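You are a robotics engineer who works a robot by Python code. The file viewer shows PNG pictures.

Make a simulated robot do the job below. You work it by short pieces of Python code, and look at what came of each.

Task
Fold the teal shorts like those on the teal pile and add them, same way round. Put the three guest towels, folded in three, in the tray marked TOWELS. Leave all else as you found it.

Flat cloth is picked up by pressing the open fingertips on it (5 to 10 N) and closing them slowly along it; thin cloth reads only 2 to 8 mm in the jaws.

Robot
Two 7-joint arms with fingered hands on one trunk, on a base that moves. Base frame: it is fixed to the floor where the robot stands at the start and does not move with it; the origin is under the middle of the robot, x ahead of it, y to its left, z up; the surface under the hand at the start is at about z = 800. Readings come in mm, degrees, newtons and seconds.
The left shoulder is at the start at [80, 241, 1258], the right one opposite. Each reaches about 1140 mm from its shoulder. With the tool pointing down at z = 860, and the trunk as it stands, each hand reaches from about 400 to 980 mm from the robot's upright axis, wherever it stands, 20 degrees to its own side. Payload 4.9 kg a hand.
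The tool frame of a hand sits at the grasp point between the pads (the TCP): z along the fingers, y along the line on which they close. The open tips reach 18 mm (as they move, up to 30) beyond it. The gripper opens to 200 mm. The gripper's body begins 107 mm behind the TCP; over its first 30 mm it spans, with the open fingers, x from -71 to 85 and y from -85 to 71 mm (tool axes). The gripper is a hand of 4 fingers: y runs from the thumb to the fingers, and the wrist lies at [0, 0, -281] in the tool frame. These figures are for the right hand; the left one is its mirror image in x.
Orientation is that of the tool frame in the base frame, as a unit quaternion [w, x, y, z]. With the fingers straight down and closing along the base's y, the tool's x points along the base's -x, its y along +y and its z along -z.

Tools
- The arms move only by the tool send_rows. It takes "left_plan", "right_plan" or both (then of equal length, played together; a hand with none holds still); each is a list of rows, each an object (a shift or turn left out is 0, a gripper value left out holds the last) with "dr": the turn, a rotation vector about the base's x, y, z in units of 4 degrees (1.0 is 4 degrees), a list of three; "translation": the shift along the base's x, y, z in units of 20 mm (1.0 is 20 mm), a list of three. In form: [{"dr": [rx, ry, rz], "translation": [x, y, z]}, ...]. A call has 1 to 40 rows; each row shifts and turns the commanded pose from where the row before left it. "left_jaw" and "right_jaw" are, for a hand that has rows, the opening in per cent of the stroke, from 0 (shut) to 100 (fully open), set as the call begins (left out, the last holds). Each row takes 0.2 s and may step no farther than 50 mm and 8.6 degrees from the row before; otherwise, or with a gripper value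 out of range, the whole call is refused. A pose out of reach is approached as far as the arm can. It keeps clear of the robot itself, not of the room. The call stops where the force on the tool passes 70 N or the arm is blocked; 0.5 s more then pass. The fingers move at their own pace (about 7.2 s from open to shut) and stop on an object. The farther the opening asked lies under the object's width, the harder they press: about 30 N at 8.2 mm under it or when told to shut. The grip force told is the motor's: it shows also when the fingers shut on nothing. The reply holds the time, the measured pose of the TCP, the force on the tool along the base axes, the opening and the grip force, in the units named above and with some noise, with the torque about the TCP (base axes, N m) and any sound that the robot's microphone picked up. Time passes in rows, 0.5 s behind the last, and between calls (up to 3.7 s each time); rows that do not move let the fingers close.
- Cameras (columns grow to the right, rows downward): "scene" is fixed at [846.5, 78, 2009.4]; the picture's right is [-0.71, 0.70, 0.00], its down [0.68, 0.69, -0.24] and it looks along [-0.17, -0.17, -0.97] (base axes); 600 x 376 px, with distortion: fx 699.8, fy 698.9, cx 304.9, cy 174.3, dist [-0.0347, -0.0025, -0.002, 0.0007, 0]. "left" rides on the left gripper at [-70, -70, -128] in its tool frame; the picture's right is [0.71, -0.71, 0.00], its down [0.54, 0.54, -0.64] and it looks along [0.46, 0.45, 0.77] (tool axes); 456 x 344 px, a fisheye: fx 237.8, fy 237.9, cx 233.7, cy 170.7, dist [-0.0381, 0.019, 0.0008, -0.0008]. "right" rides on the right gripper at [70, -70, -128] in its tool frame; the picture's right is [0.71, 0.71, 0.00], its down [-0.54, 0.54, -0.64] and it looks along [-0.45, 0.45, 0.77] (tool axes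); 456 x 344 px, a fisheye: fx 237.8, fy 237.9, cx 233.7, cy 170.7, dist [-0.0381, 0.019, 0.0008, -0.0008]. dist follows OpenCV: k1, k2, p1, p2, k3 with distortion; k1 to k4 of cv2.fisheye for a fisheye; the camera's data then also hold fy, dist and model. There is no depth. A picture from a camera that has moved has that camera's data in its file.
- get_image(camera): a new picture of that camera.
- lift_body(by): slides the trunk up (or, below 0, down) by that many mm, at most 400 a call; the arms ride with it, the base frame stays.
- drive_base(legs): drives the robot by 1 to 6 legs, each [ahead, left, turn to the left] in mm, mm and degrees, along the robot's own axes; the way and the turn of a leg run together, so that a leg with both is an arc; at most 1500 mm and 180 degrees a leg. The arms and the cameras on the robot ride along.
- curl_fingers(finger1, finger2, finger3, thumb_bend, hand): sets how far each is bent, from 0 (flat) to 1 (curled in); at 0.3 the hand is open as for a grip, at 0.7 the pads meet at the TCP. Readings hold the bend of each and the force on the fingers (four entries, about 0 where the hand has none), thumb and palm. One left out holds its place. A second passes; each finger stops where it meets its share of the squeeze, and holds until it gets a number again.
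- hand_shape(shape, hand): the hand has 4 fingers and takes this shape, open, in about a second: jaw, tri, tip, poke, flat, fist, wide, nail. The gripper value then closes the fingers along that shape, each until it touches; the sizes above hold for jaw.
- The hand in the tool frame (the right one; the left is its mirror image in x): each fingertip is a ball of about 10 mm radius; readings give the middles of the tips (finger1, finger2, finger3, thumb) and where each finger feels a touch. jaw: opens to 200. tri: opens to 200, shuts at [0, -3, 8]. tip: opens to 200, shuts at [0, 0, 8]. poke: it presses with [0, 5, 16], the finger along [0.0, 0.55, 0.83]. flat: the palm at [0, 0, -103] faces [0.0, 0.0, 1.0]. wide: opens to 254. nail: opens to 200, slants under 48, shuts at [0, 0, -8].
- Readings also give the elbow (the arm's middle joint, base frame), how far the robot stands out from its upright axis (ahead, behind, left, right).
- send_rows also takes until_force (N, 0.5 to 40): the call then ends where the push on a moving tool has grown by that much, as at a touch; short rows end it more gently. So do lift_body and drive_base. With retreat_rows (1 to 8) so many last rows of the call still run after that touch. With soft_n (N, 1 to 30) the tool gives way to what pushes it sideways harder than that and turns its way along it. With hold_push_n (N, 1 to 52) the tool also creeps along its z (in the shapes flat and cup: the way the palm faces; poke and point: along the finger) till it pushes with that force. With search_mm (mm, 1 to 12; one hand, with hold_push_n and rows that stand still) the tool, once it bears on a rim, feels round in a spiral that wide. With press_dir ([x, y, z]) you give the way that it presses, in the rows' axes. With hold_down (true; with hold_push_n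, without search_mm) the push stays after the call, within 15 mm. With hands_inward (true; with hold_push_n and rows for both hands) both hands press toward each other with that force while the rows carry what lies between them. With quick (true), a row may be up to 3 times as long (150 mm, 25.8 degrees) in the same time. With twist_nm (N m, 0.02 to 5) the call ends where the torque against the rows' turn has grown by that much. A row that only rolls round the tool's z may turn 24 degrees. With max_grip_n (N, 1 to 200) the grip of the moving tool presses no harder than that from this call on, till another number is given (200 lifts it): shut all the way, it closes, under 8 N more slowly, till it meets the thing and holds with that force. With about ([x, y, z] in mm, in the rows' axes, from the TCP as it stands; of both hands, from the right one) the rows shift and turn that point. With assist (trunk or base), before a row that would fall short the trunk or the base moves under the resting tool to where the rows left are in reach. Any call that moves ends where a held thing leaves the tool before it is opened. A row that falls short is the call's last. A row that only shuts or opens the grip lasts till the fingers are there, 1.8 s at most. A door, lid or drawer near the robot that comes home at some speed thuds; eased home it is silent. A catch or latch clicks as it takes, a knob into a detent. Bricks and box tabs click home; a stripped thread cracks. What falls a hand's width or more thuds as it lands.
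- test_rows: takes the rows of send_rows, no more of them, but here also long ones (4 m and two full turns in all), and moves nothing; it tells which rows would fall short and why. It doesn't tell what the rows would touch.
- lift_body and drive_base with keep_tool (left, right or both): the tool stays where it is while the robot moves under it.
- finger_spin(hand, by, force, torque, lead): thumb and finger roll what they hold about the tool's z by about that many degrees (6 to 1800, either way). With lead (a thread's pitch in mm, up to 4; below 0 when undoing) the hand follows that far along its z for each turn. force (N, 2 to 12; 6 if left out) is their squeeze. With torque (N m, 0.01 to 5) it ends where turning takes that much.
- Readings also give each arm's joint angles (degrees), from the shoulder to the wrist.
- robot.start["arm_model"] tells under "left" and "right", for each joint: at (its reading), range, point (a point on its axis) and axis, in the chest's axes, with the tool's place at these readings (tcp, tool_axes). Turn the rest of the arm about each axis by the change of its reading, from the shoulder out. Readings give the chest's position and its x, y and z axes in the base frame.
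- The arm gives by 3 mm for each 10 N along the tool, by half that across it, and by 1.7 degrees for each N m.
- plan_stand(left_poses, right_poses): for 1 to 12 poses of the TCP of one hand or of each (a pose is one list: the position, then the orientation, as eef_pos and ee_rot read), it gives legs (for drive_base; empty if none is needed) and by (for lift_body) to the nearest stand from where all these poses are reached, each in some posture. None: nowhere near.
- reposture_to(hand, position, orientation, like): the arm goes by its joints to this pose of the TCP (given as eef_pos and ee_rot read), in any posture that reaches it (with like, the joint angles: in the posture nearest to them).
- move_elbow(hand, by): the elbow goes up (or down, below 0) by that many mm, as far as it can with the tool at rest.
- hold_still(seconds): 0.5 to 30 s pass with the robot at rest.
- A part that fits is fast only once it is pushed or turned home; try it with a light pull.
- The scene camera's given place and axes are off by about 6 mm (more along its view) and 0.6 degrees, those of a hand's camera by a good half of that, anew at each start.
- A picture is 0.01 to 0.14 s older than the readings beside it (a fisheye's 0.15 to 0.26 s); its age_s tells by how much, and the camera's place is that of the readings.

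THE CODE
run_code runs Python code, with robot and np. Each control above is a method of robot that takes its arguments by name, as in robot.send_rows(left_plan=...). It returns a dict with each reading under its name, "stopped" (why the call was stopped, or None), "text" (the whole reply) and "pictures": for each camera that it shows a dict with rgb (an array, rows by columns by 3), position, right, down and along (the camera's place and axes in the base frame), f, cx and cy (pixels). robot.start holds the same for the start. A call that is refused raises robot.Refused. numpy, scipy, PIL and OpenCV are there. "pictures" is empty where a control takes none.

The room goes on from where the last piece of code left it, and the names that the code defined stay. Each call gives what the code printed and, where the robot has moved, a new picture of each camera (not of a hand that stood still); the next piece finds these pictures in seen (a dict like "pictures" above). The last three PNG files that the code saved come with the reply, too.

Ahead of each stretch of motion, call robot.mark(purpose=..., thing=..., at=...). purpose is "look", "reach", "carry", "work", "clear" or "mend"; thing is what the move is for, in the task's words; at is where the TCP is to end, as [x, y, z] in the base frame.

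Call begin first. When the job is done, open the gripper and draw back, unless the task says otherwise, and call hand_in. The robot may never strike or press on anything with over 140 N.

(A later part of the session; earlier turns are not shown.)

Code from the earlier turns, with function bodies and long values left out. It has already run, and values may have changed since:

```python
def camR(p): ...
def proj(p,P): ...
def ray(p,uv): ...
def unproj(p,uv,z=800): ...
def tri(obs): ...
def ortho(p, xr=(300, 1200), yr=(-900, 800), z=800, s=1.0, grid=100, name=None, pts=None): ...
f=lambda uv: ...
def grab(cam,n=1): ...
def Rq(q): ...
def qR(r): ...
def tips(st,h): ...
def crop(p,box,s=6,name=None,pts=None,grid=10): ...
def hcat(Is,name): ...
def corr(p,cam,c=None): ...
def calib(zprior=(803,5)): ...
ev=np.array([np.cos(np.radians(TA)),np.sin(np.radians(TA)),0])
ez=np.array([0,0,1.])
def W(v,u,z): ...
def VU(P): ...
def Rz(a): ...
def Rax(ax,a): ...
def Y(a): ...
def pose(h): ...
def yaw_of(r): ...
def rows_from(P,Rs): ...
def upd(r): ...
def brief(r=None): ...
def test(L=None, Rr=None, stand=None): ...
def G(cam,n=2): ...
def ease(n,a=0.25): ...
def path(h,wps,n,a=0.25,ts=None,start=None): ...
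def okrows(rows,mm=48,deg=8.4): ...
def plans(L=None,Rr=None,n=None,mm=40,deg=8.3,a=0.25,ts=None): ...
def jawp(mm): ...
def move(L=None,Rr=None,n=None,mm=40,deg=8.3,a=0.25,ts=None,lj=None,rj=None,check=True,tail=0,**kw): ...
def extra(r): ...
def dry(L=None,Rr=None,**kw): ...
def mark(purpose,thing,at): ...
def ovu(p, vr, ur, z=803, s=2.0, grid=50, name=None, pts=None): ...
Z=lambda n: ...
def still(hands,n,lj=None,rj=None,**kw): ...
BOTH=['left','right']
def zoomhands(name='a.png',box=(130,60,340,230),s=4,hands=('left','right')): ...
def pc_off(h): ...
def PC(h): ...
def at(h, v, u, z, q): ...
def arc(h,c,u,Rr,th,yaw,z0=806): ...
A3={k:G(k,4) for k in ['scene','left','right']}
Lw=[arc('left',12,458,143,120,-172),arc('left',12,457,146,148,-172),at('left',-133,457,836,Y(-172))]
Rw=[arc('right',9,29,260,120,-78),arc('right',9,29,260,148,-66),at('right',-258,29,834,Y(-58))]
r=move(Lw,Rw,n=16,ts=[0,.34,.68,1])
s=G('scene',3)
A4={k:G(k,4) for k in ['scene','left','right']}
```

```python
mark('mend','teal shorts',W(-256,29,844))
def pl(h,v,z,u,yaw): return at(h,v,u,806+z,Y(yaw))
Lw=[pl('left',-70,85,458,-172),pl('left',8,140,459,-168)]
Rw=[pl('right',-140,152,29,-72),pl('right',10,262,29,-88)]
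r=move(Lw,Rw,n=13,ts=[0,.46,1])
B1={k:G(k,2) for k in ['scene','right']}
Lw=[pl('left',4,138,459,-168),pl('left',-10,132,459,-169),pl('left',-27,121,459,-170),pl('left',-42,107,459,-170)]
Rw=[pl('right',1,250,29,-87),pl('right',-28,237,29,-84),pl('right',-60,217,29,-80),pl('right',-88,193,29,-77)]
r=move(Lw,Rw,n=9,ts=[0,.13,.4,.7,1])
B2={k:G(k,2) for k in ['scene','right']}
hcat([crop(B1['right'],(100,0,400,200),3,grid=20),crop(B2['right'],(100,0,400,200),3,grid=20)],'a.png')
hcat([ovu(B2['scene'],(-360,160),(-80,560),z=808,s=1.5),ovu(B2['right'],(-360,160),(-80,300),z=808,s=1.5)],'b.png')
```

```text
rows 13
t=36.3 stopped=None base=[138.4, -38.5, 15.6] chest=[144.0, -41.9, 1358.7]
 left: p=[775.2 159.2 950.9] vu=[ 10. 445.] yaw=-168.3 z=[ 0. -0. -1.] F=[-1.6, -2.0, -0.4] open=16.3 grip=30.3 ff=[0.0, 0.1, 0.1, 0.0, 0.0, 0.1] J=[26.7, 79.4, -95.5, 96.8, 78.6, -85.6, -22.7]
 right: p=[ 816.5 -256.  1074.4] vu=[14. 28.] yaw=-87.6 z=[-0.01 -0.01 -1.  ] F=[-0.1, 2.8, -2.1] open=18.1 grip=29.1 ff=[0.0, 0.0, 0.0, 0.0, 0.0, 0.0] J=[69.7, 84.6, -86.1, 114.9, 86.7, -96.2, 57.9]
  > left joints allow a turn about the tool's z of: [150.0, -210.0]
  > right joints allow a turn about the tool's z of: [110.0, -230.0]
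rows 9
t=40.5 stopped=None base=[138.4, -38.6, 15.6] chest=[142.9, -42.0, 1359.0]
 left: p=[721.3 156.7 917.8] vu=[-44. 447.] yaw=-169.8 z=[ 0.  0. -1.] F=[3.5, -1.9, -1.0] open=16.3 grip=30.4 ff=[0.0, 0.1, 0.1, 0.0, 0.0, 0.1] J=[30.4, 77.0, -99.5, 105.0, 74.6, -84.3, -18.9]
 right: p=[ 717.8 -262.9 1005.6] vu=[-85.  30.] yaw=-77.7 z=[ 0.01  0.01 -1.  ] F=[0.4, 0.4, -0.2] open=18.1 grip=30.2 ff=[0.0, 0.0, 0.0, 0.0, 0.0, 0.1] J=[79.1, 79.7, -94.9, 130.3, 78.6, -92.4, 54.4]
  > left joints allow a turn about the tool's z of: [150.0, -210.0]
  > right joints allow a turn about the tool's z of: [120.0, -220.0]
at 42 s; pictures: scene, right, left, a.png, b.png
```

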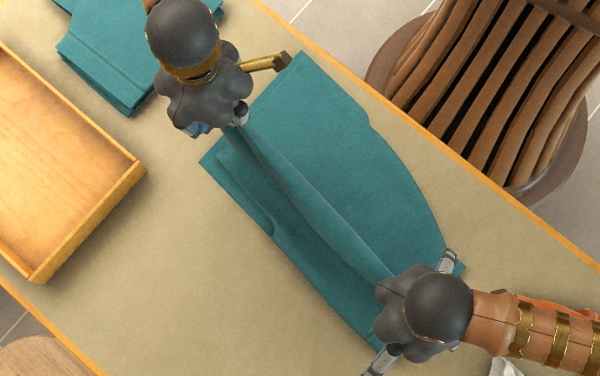

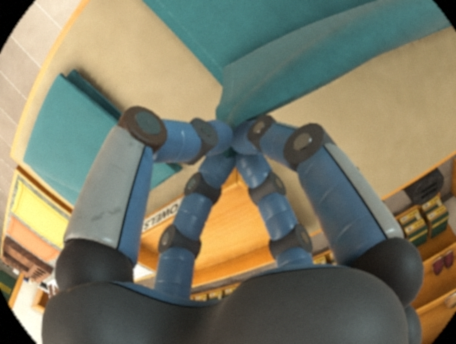

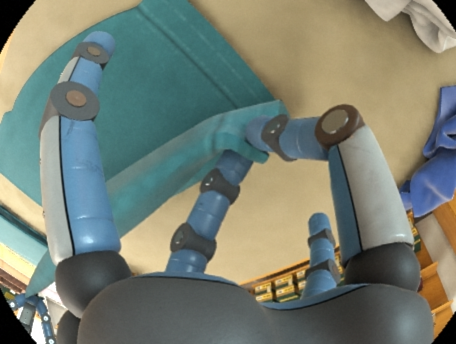

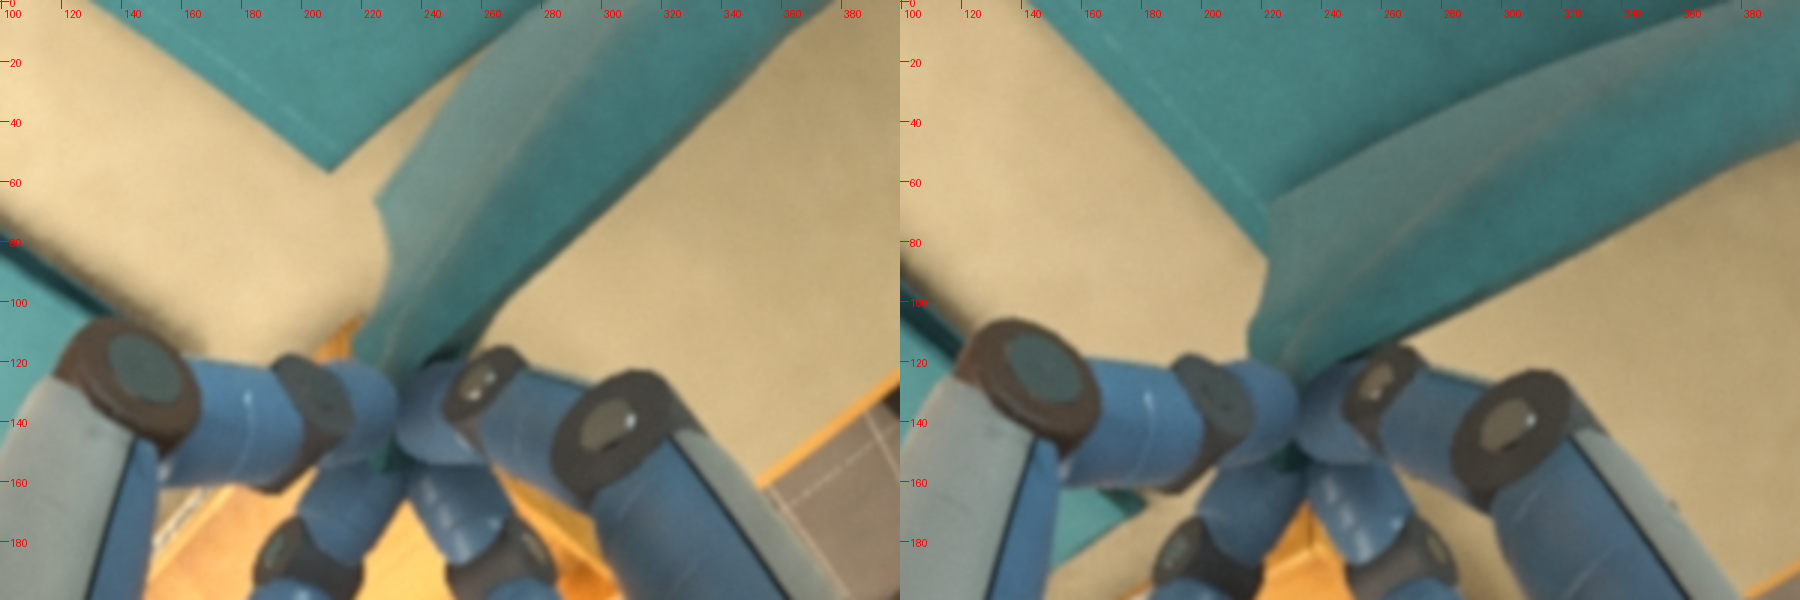

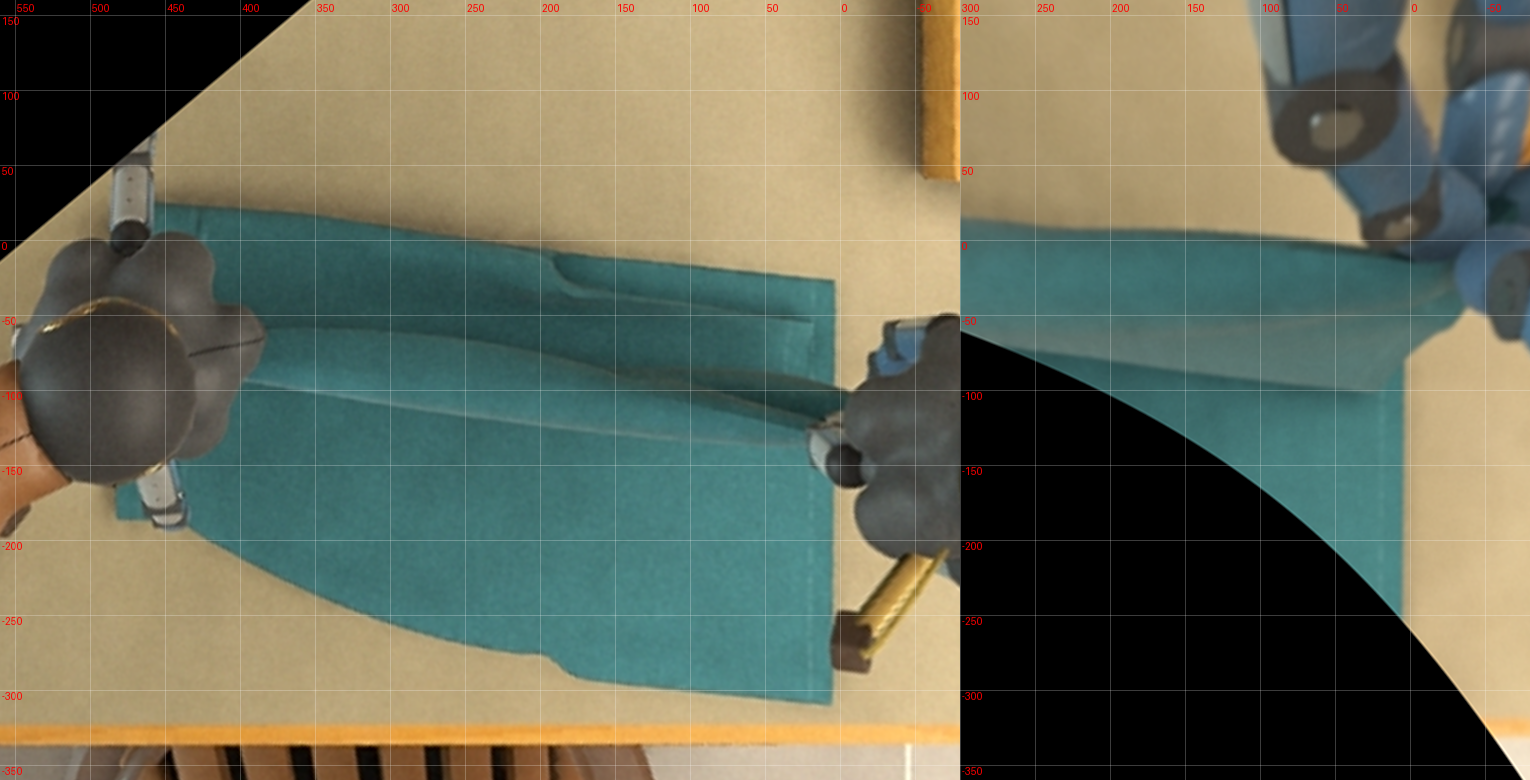

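```python
Lw=[pl('left',10,140,460,-168)]
Rw=[pl('right',0,248,28,-86),pl('right',36,258,27,-88)]
r=move([pl('left',-5,133,460,-169)]+Lw,Rw,n=8,ts=[0,.7,1])
Lw=[pl('left',7,138,460,-168),pl('left',-4,132,460,-169),pl('left',-20,121,460,-170),pl('left',-42,102,460,-170)]
Rw=[pl('right',28,247,27,-87),pl('right',-1,233,27,-84),pl('right',-34,213,27,-80),pl('right',-88,177,27,-76)]
r=move(Lw,Rw,n=9,ts=[0,.11,.33,.6,1])
B2={k:G(k,2) for k in ['scene','right']}
hcat([ovu(B2['scene'],(-360,160),(-80,560),z=808,s=1.5),ovu(B2['right'],(-360,160),(-80,300),z=808,s=1.5)],'b.png')
```

```text
rows 8
t=44.2 stopped=None base=[138.4, -38.6, 15.6] chest=[143.7, -41.9, 1355.6]
 left: p=[774.4 159.9 952.2] vu=[  9. 446.] yaw=-168.2 z=[-0. -0. -1.] F=[-0.7, -2.2, 0.3] open=16.3 grip=29.7 ff=[0.0, 0.1, 0.1, 0.0, 0.0, 0.0] J=[26.7, 79.8, -95.3, 96.9, 79.1, -86.0, -22.6]
 right: p=[ 842.6 -254.9 1070.7] vu=[40. 27.] yaw=-87.7 z=[-0.01 -0.   -1.  ] F=[-0.8, 2.6, -0.9] open=18.1 grip=30.3 ff=[0.1, 0.0, 0.1, 0.0, 0.1, 0.0] J=[67.8, 85.1, -86.3, 110.5, 86.6, -95.4, 55.6]
  > left joints allow a turn about the tool's z of: [150.0, -210.0]
  > right joints allow a turn about the tool's z of: [120.0, -220.0]
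rows 9
t=47.1 stopped=None base=[138.4, -38.6, 15.6] chest=[142.7, -42.1, 1358.3]
 left: p=[722.  157.  912.3] vu=[-43. 448.] yaw=-169.8 z=[ 0.  0. -1.] F=[-1.0, -3.5, 0.2] open=16.3 grip=29.9 ff=[0.0, 0.0, 0.0, 0.0, 0.1, 0.0] J=[30.4, 77.0, -100.1, 104.7, 74.4, -83.6, -19.0]
 right: p=[ 717.8 -265.4  989.7] vu=[-85.  27.] yaw=-76.1 z=[ 0.01 -0.   -1.  ] F=[1.3, 1.7, 0.9] open=18.1 grip=30.1 ff=[0.0, 0.0, 0.0, 0.0, 0.0, 0.0] J=[79.2, 79.1, -96.8, 129.8, 76.7, -91.6, 52.6]
  > left joints allow a turn about the tool's z of: [150.0, -210.0]
  > right joints allow a turn about the tool's z of: [120.0, -220.0]
at 48 s; pictures: scene, right, left, b.png
```

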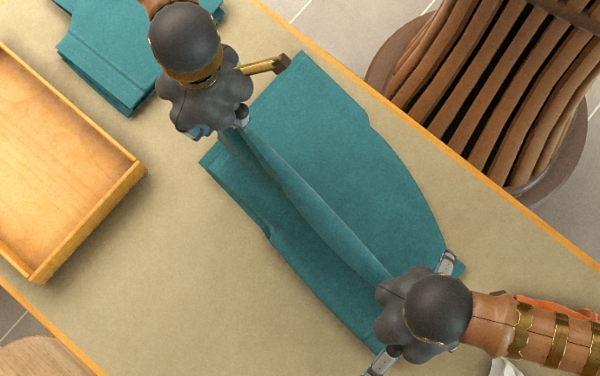

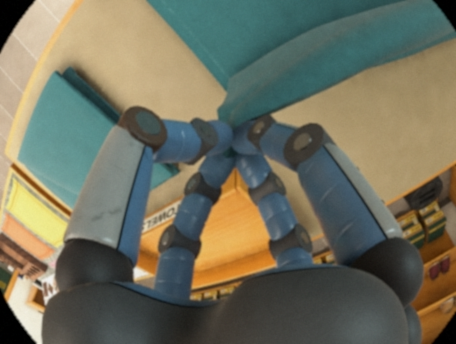

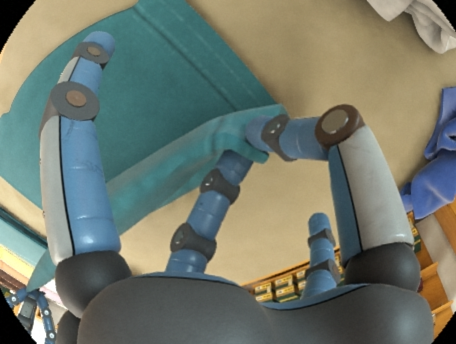

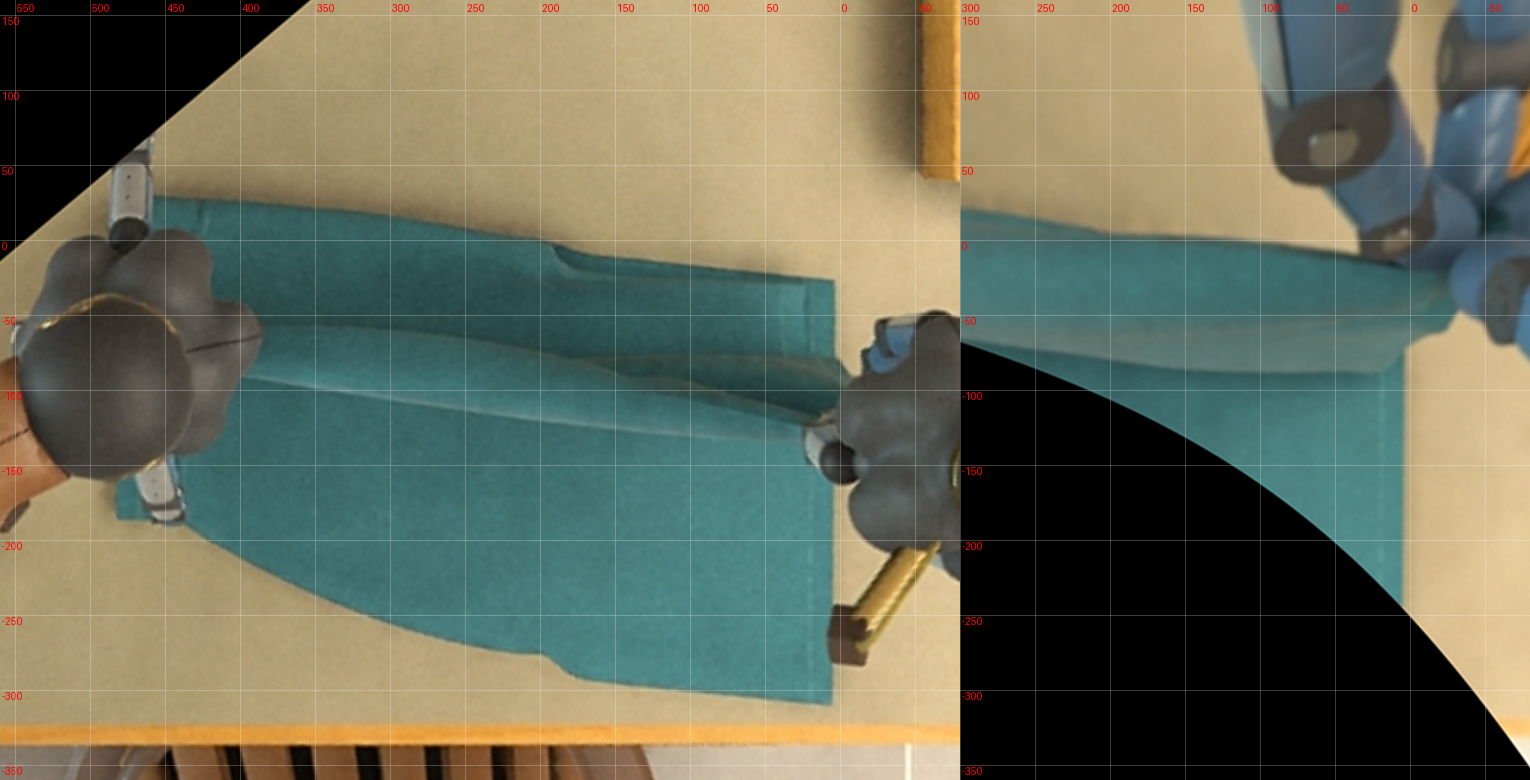

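```python
mark('work','teal shorts',W(-264,27,844))
Lw=[pl('left',-66,88,461,-170),pl('left',-96,62,462,-170),pl('left',-126,30,462,-168)]
Rw=[pl('right',-140,150,27,-72),pl('right',-202,98,27,-65),pl('right',-264,30,28,-58)]
r=move(Lw,Rw,n=11,ts=[0,.27,.62,1])
B2={k:G(k,2) for k in ['scene','right','left']}
ovu(B2['scene'],(-360,100),(-80,560),z=808,s=2,name='a.png',pts=[VU(PC(h)) for h in BOTH])
hcat([ovu(B2['left'],(-260,40),(300,560),z=808,s=3,pts=[VU(PC('left'))]),ovu(B2['right'],(-350,0),(-30,280),z=808,s=3,pts=[VU(PC('right'))])],'b.png')
```

```text
rows 11
t=51.1 stopped=None base=[138.4, -38.5, 15.6] chest=[141.5, -42.1, 1358.3]
 left: p=[637.5 149.5 841.7] vu=[-128.  448.] yaw=-168.3 z=[-0. -0. -1.] F=[-0.5, -6.9, -2.1] open=16.3 grip=30.1 ff=[0.0, 0.0, 0.0, 0.0, 0.0, 0.0] J=[35.2, 71.5, -108.7, 113.5, 65.4, -81.0, -10.6]
 right: p=[ 542.8 -276.1  842.9] vu=[-260.   32.] yaw=-58.2 z=[ 0.  0. -1.] F=[3.4, 6.3, -0.7] open=18.1 grip=30.2 ff=[0.1, 0.0, 0.1, 0.1, 0.1, 0.0] J=[93.2, 74.0, -129.1, 143.4, 48.8, -81.7, 42.6]
  > left joints allow a turn about the tool's z of: [170.0, -210.0]
  > right joints allow a turn about the tool's z of: [140.0, -240.0]
at 51 s; pictures: scene, right, left, a.png, b.png
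```

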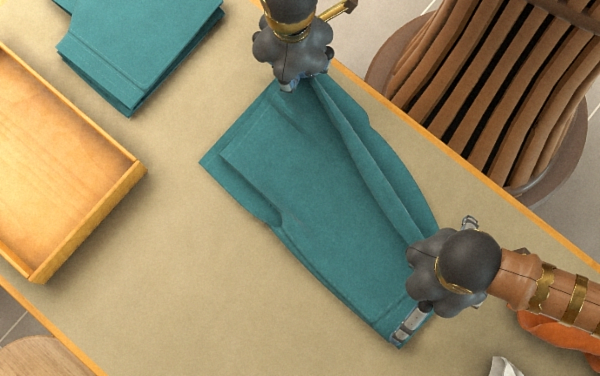

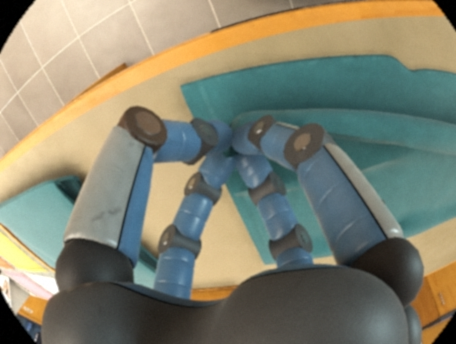

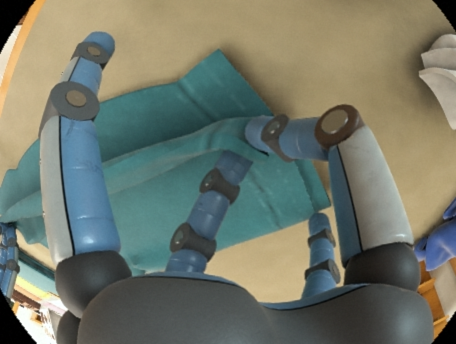

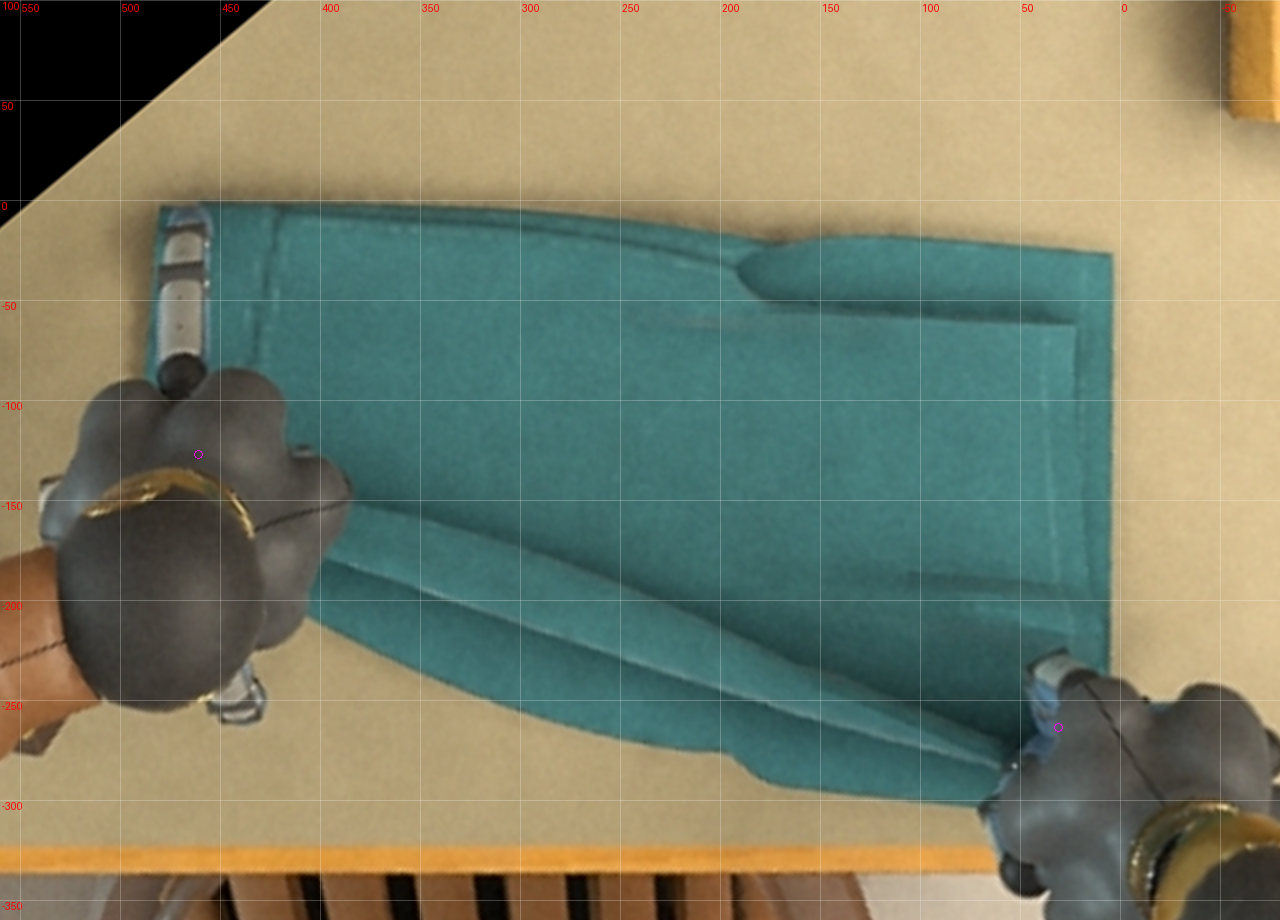

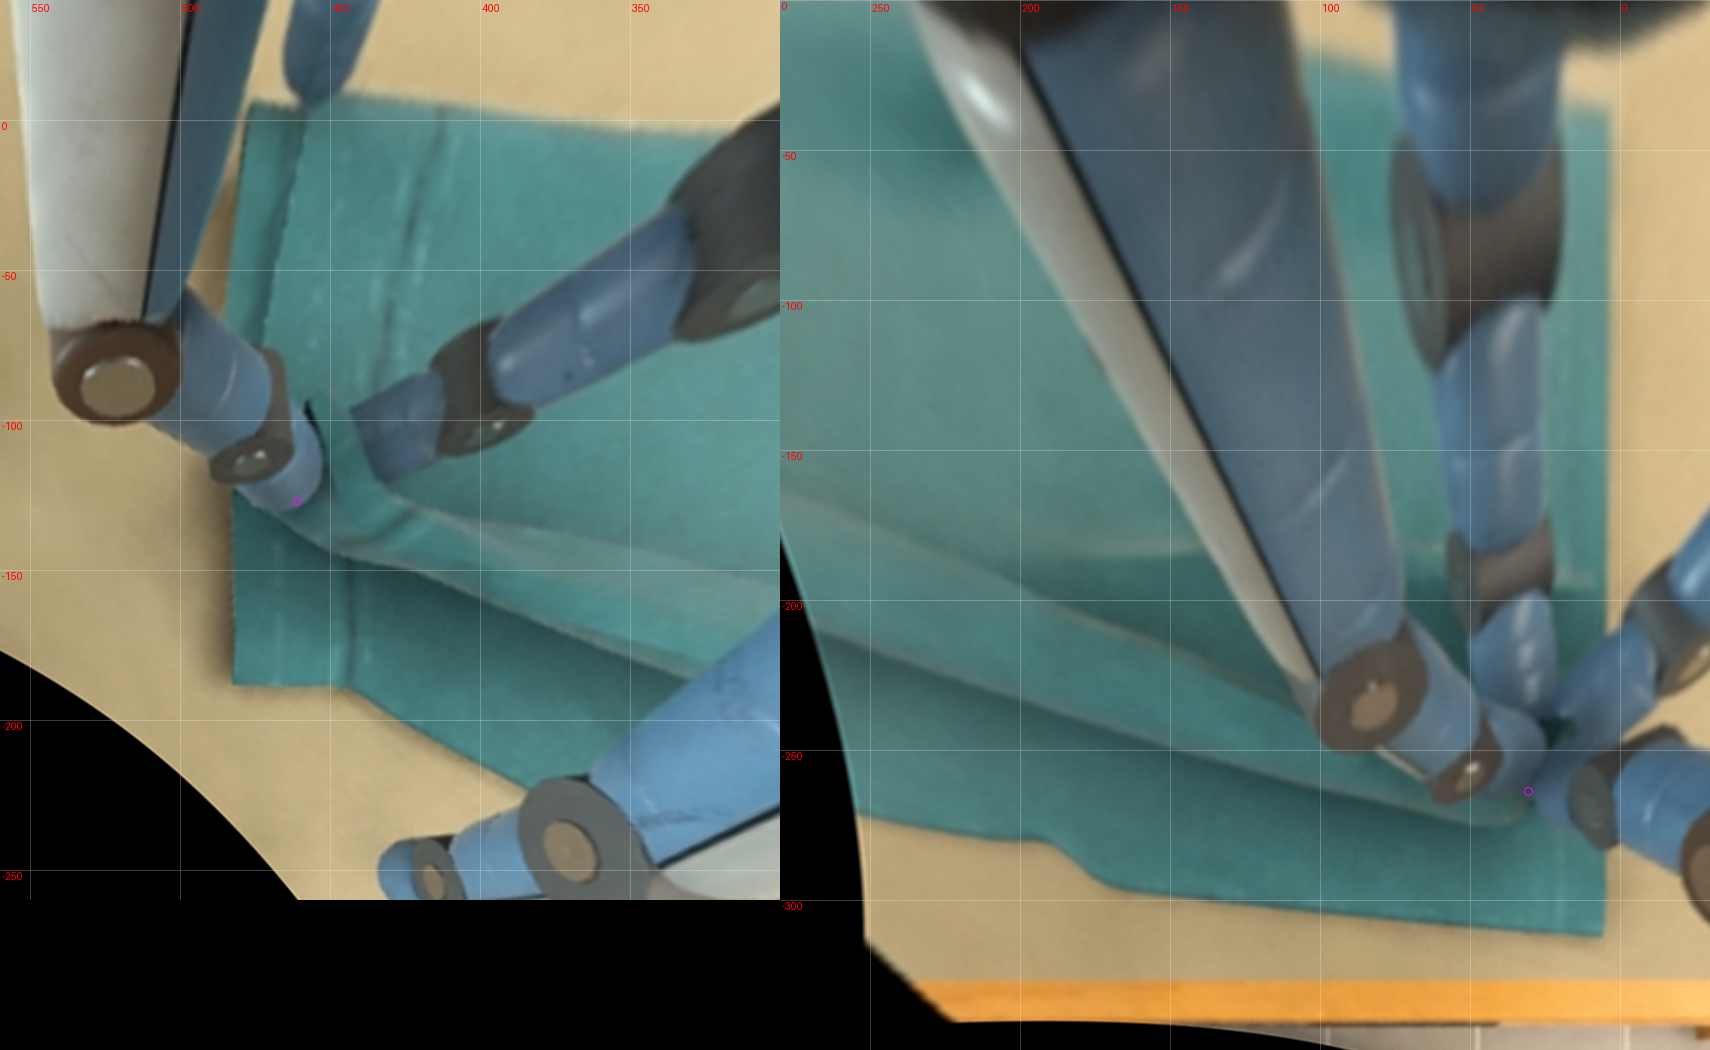

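```python
mark('mend','teal shorts',W(-228,30,840))
Lw=[pl('left',-60,88,459,-170),pl('left',10,140,459,-168)]
Rw=[pl('right',-120,160,29,-72),pl('right',36,258,28,-88)]
r=move(Lw,Rw,n=13,ts=[0,.48,1])
Lw=[pl('left',7,138,459,-168),pl('left',-4,132,459,-169),pl('left',-20,121,459,-170),pl('left',-42,101,459,-170),pl('left',-76,66,458,-168),pl('left',-110,27,457,-165)]
Rw=[pl('right',28,247,28,-87),pl('right',-1,233,28,-84),pl('right',-34,213,28,-80),pl('right',-84,175,29,-76),pl('right',-156,103,30,-68),pl('right',-228,27,31,-60)]
r=move(Lw,Rw,n=18,ts=[0,.05,.14,.25,.42,.71,1])
B2={k:G(k,2) for k in ['scene','right','left']}
ovu(B2['scene'],(-360,100),(-80,560),z=808,s=2,name='a.png',pts=[VU(PC(h)) for h in BOTH])
hcat([ovu(B2['left'],(-260,40),(300,560),z=808,s=3,pts=[VU(PC('left'))]),ovu(B2['right'],(-350,0),(-30,280),z=808,s=3,pts=[VU(PC('right'))])],'b.png')
```

```text
rows 13
t=54.3 stopped=None base=[138.4, -38.6, 15.6] chest=[144.1, -42.0, 1357.6]
 left: p=[776.1 160.4 951.7] vu=[ 11. 446.] yaw=-167.9 z=[ 0.    0.01 -1.  ] F=[-0.7, -2.5, -1.0] open=16.3 grip=29.2 ff=[0.0, 0.0, 0.1, 0.0, 0.0, 0.0] J=[26.5, 80.1, -95.9, 96.8, 78.9, -85.5, -22.1]
 right: p=[ 844.  -255.8 1070.8] vu=[41. 26.] yaw=-87.4 z=[-0.01 -0.   -1.  ] F=[-0.6, 2.7, 0.4] open=18.1 grip=30.2 ff=[0.0, 0.1, 0.0, 0.0, 0.1, 0.1] J=[67.7, 84.8, -86.2, 110.1, 86.5, -95.6, 54.9]
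  > left joints allow a turn about the tool's z of: [150.0, -210.0]
  > right joints allow a turn about the tool's z of: [120.0, -220.0]
rows 18
t=58.9 stopped=None base=[138.4, -38.6, 15.6] chest=[141.7, -42.1, 1358.8]
 left: p=[654.3 147.9 837.8] vu=[-111.  445.] yaw=-165.1 z=[ 0. -0. -1.] F=[-0.3, -3.2, 1.0] open=16.3 grip=29.7 ff=[0.0, 0.1, 0.0, 0.0, 0.1, 0.1] J=[33.9, 71.2, -108.0, 110.7, 65.7, -80.5, -8.9]
 right: p=[ 576.4 -272.2  839.8] vu=[-227.   33.] yaw=-60.4 z=[ 0.01  0.01 -1.  ] F=[2.6, 2.9, 0.9] open=18.1 grip=29.9 ff=[0.1, 0.1, 0.0, 0.1, 0.1, 0.0] J=[90.6, 73.3, -125.6, 139.4, 51.6, -81.1, 43.1]
  > left joints allow a turn about the tool's z of: [170.0, -210.0]
  > right joints allow a turn about the tool's z of: [140.0, -240.0]
at 59 s; pictures: scene, right, left, a.png, b.png
```

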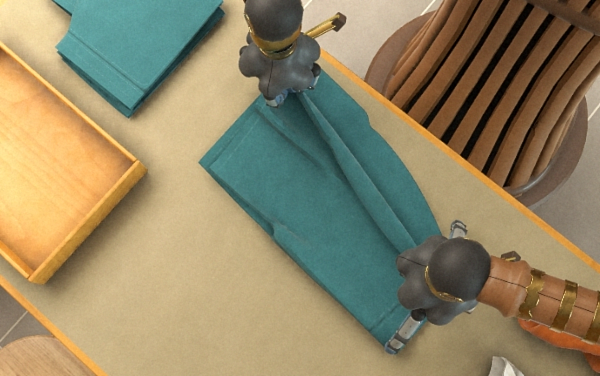

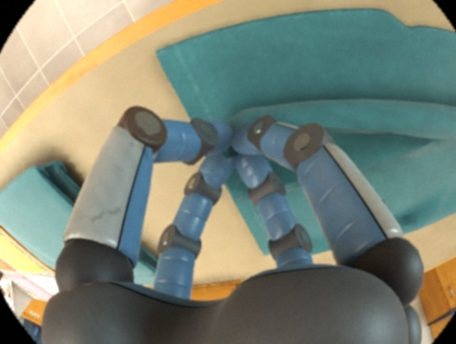

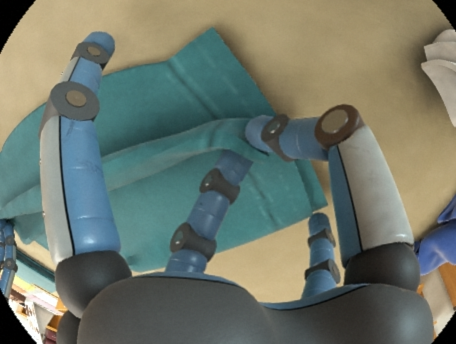

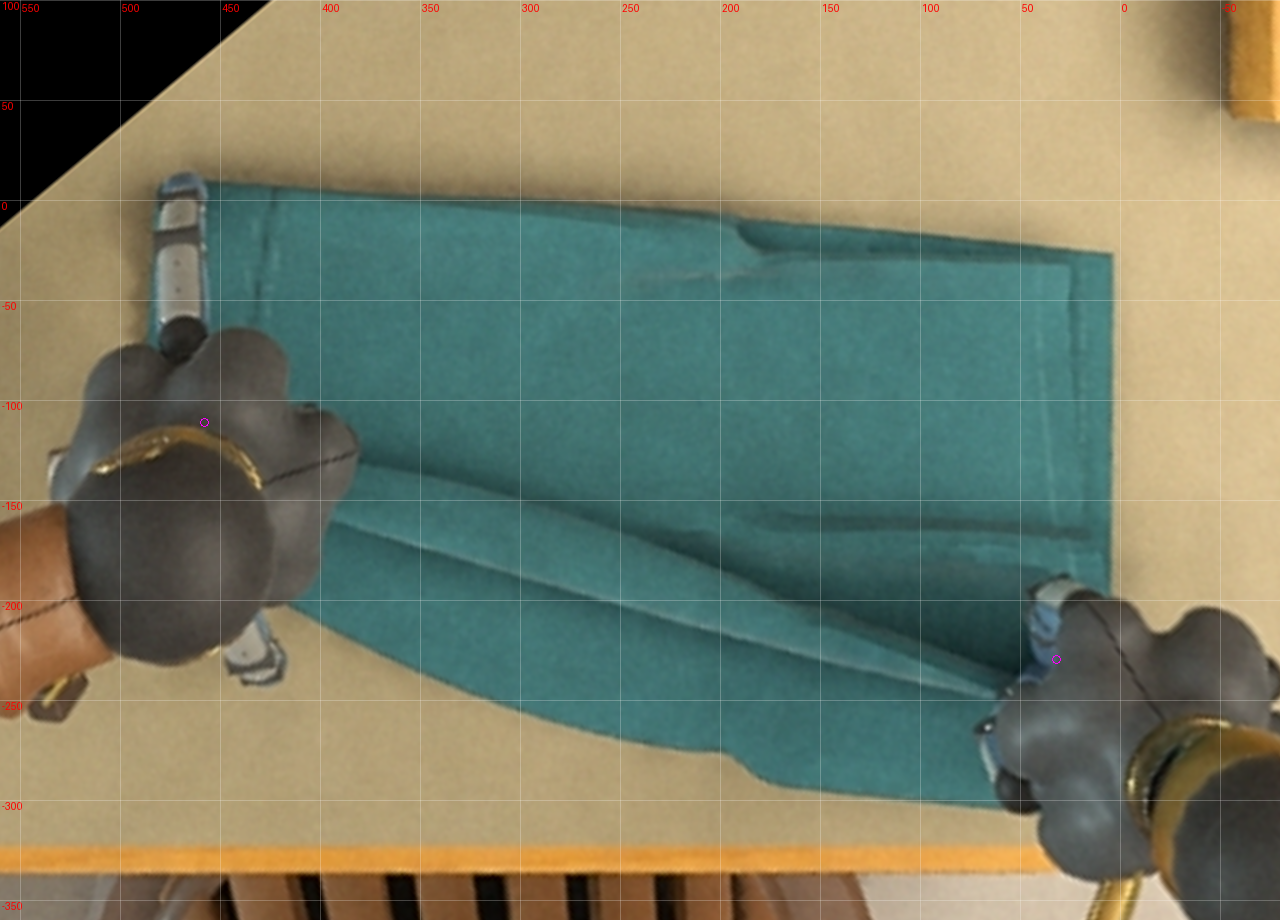

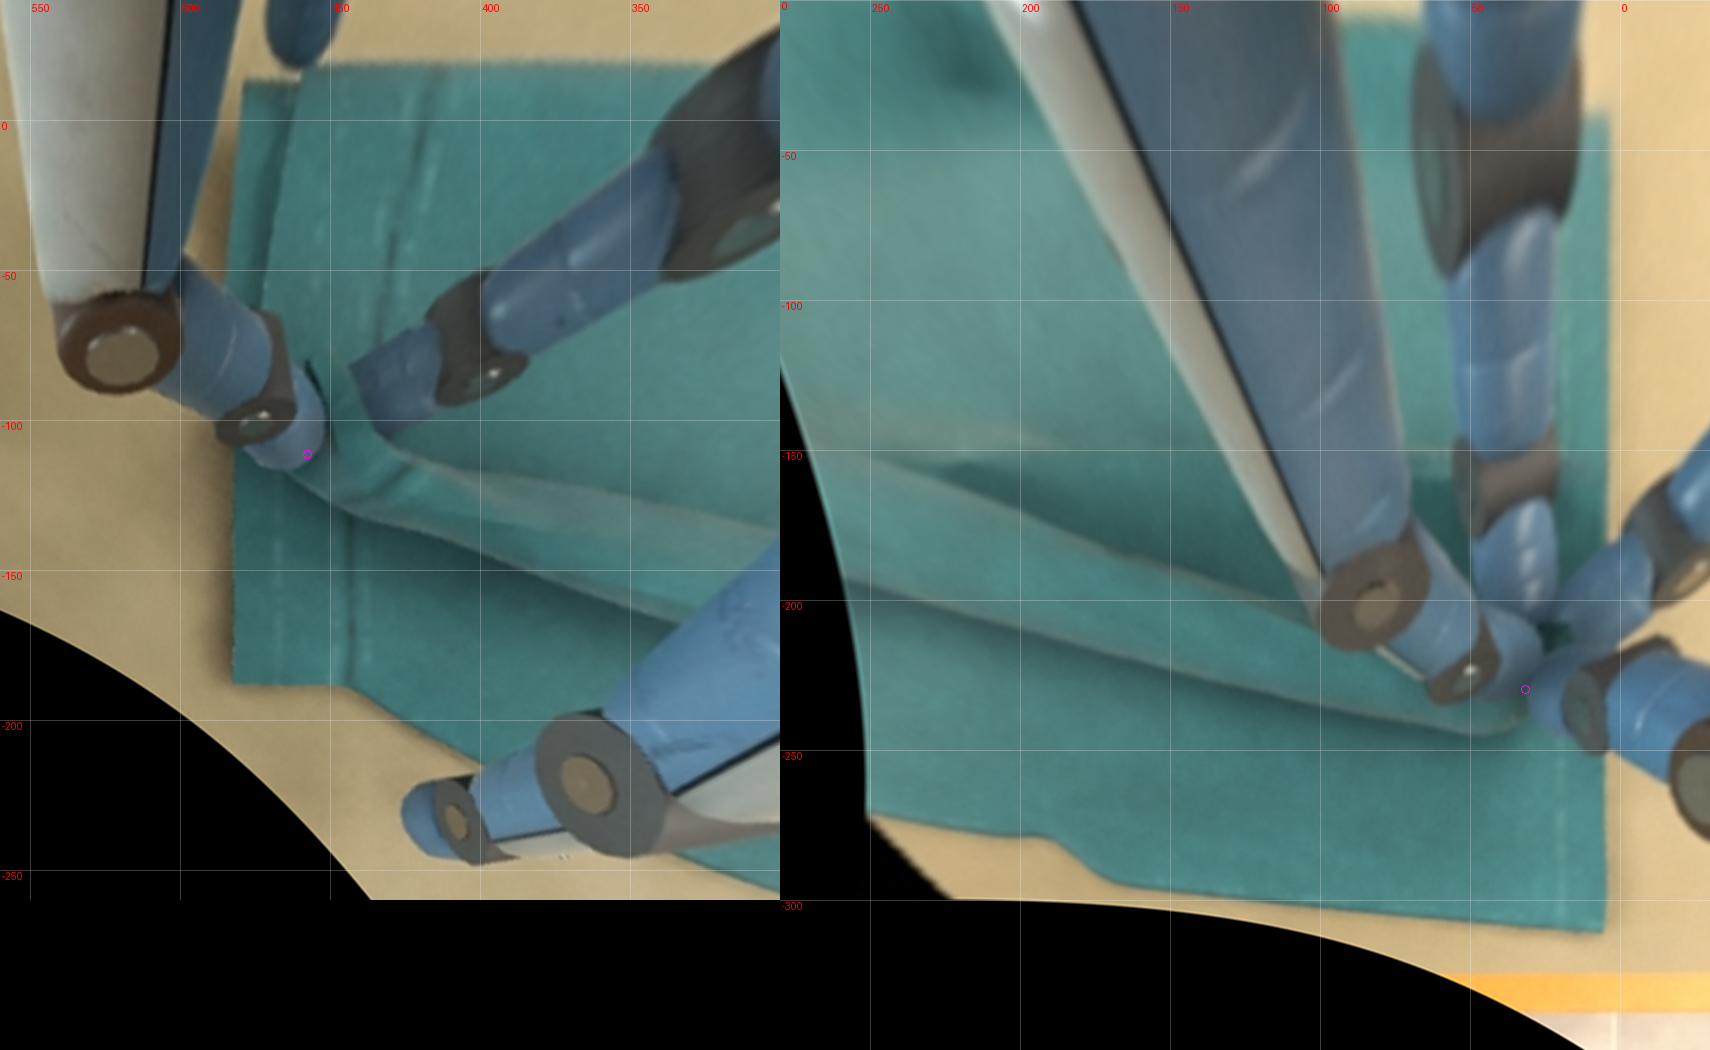

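```python
mark('clear','teal shorts',W(-120,450,920))
r=still(['left'],7,lj=50)
pL,qL=pose('left')
r=move([(pL+30*ez-5*ev,None),(pL+90*ez-10*ev,None)],None,n=6)
B2={k:G(k,2) for k in ['scene','right','left']}
ovu(B2['scene'],(-360,100),(-80,560),z=808,s=2,name='a.png',pts=[VU(PC(h)) for h in BOTH])
hcat([crop(B2['left'],(0,0,456,300),2,grid=0),crop(B2['right'],(0,0,456,300),2,grid=0)],'b.png')
```

```text
t=61.4 stopped=None base=[138.4, -38.6, 15.6] chest=[141.8, -42.1, 1358.8]
 left: p=[654.9 148.7 838.1] vu=[-111.  445.] yaw=-165.2 z=[ 0. -0. -1.] F=[0.1, -1.0, 0.0] open=50.0 grip=0.0 ff=[0.1, 0.0, 0.0, 0.1, 0.1, 0.1] J=[33.9, 71.3, -108.0, 110.6, 65.8, -80.6, -9.0]
 right: p=[ 577.6 -273.   840. ] vu=[-225.   32.] yaw=-60.4 z=[ 0.    0.01 -1.  ] F=[1.5, 1.0, 0.8] open=18.1 grip=30.1 ff=[0.0, 0.0, 0.1, 0.0, 0.0, 0.0] J=[90.4, 73.3, -125.5, 139.3, 51.8, -81.2, 43.0]
  > left joints allow a turn about the tool's z of: [170.0, -210.0]
rows 6
t=63.2 stopped=None base=[138.4, -38.6, 15.6] chest=[141.8, -42.0, 1357.7]
 left: p=[645.3 148.3 927.8] vu=[-120.  446.] yaw=-165.2 z=[ 0. -0. -1.] F=[-2.4, -0.4, -1.5] open=50.0 grip=0.0 ff=[0.0, 0.0, 0.1, 0.0, 0.0, 0.0] J=[34.8, 76.7, -101.2, 117.7, 72.8, -86.3, -6.0]
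 right: p=[ 577.6 -273.   840. ] vu=[-225.   32.] yaw=-60.4 z=[ 0.    0.01 -1.  ] F=[1.2, 0.9, 0.9] open=18.1 grip=30.0 ff=[0.0, 0.0, 0.0, 0.1, 0.0, 0.0] J=[90.4, 73.4, -125.4, 139.4, 51.9, -81.2, 43.0]
  > left joints allow a turn about the tool's z of: [170.0, -190.0]
at 63 s; pictures: scene, left, a.png, b.png
```

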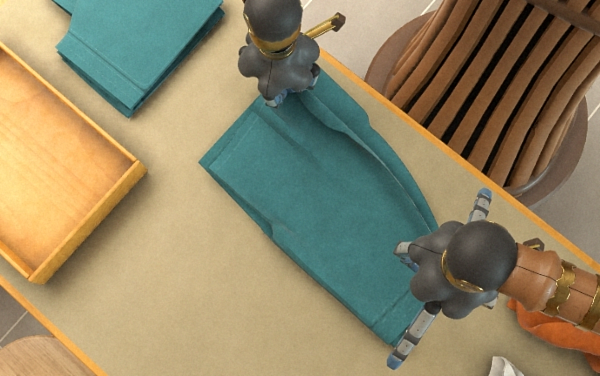

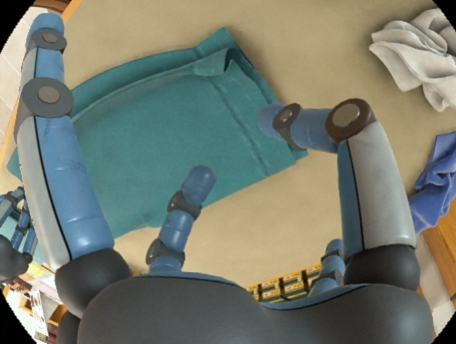

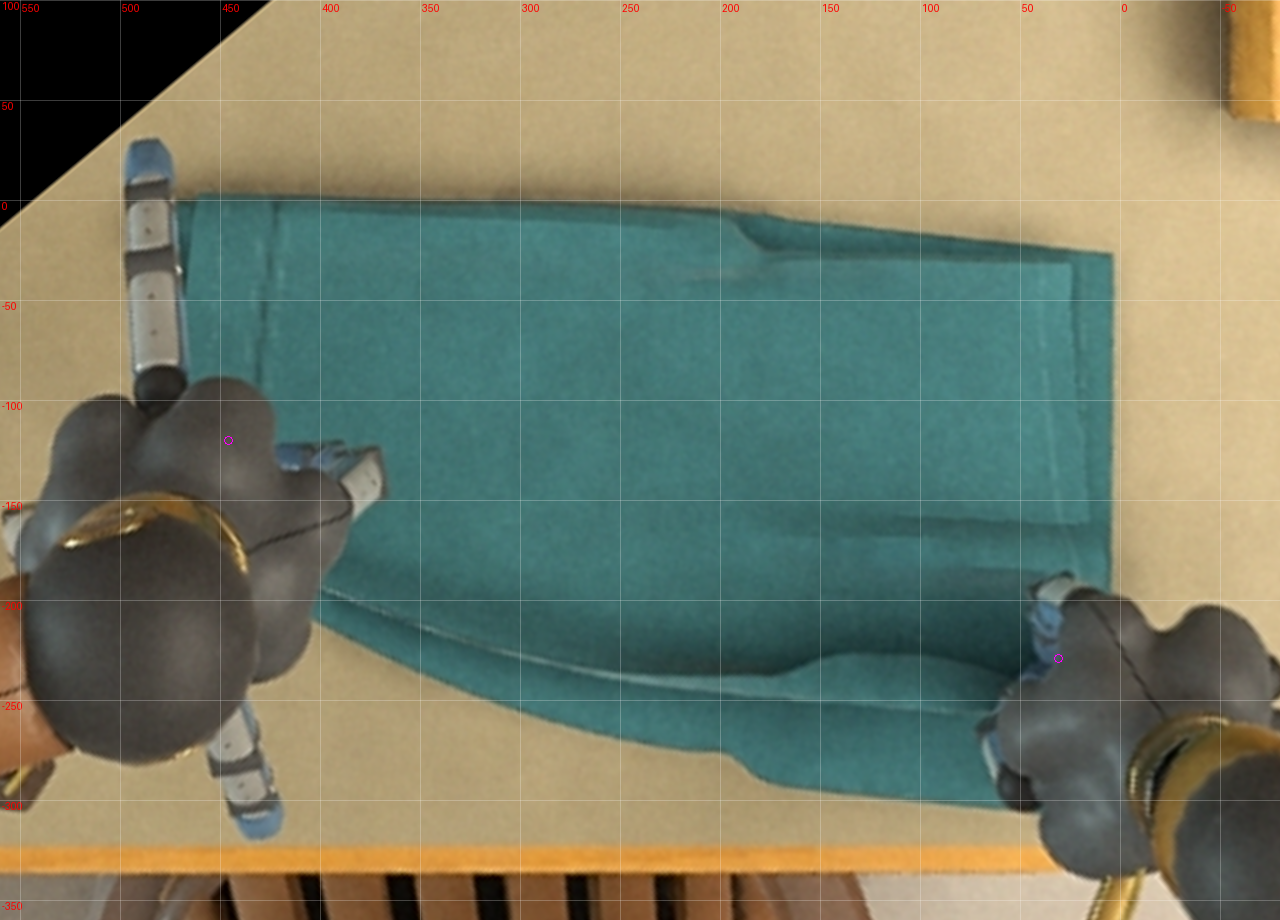

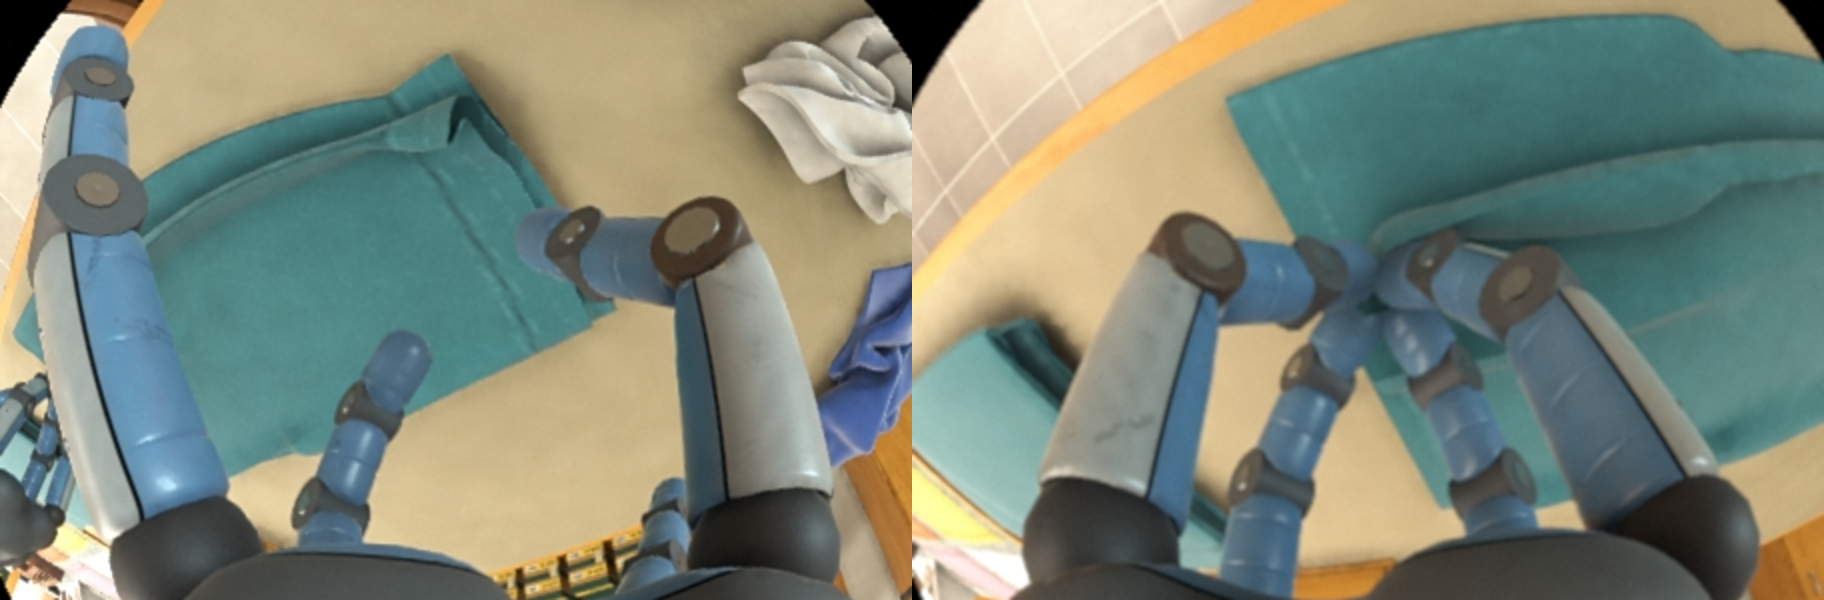

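```python
mark('work','teal shorts',W(-256,26,836))
r=move(None,[pl('right',-258,23,26,-55)],n=5)
B3={k:G(k,2) for k in ['scene','right']}
mark('clear','teal shorts',W(-256,26,920))
r=still(['right'],6,rj=45)
pR,qR_=pose('right')
r=move(None,[(pR+30*ez,None),(pR+90*ez+10*ev,None)],n=6)
B2={k:G(k,2) for k in ['scene','right','left']}
hcat([ovu(B3['scene'],(-360,100),(-80,560),z=808,s=1.4),ovu(B2['scene'],(-360,100),(-80,560),z=808,s=1.4)],'a.png')
hcat([crop(B2['left'],(0,0,456,300),2,grid=0),crop(B2['right'],(0,0,456,300),2,grid=0)],'b.png')
```

```text
rows 5
t=65.1 stopped=None base=[138.4, -38.5, 15.6] chest=[141.7, -42.1, 1357.7]
 left: p=[645.4 148.2 927.6] vu=[-120.  446.] yaw=-165.2 z=[ 0. -0. -1.] F=[-2.1, -0.3, -1.7] open=50.0 grip=0.1 ff=[0.0, 0.0, 0.0, 0.1, 0.0, 0.1] J=[34.8, 76.7, -101.2, 117.7, 72.8, -86.3, -6.0]
 right: p=[ 549.5 -280.1  834.6] vu=[-254.   28.] yaw=-54.9 z=[-0. -0. -1.] F=[1.2, -0.4, 1.1] open=18.1 grip=29.7 ff=[0.0, 0.0, 0.0, 0.0, 0.0, 0.0] J=[91.8, 75.0, -129.6, 141.8, 49.0, -79.9, 39.6]
  > right joints allow a turn about the tool's z of: [150.0, -240.0]
t=67.1 stopped=None base=[138.4, -38.6, 15.6] chest=[141.7, -42.2, 1357.7]
 left: p=[645.4 148.2 927.6] vu=[-120.  446.] yaw=-165.2 z=[ 0. -0. -1.] F=[-2.1, -0.5, -1.5] open=50.0 grip=0.1 ff=[0.0, 0.0, 0.0, 0.0, 0.1, 0.1] J=[34.8, 76.7, -101.2, 117.7, 72.8, -86.3, -6.1]
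 right: p=[ 549.4 -280.3  834.5] vu=[-254.   28.] yaw=-54.8 z=[-0. -0. -1.] F=[0.4, -1.1, 0.7] open=44.8 grip=0.1 ff=[0.0, 0.0, 0.1, 0.1, 0.0, 0.1] J=[91.8, 75.0, -129.6, 141.7, 49.1, -79.9, 39.5]
  > right joints allow a turn about the tool's z of: [150.0, -240.0]
TEST: right hand would fall short: row 5 (row 5: joint 4 at its end (1 is at the shoulder); short by 10.0 mm and 0.0 degrees; the last pose is in reach with the trunk moved by 50.0 mm; with assist the robot looks for a place from which the rows are in reach)
right fingertips at the last pose, as now bent (base frame): [[540.0, -253.0, 917.0], [586.0, -261.0, 917.0], [578.0, -306.0, 917.0], [533.0, -298.0, 917.0]]
Traceback (most recent call last):
  File "code22", line 8, in <module>
    r=move(None,[(pR+30*ez,None),(pR+90*ez+10*ev,None)],n=6)
  File "code8", line 35, in move
    if 'fall short' in t: print('TEST:',t); raise RuntimeError('would fall short')
                                            ^^^^^^^^^^^^^^^^^^^^^^^^^^^^^^^^^^^^^^
RuntimeError: would fall short
at 67 s; pictures: scene, right
```

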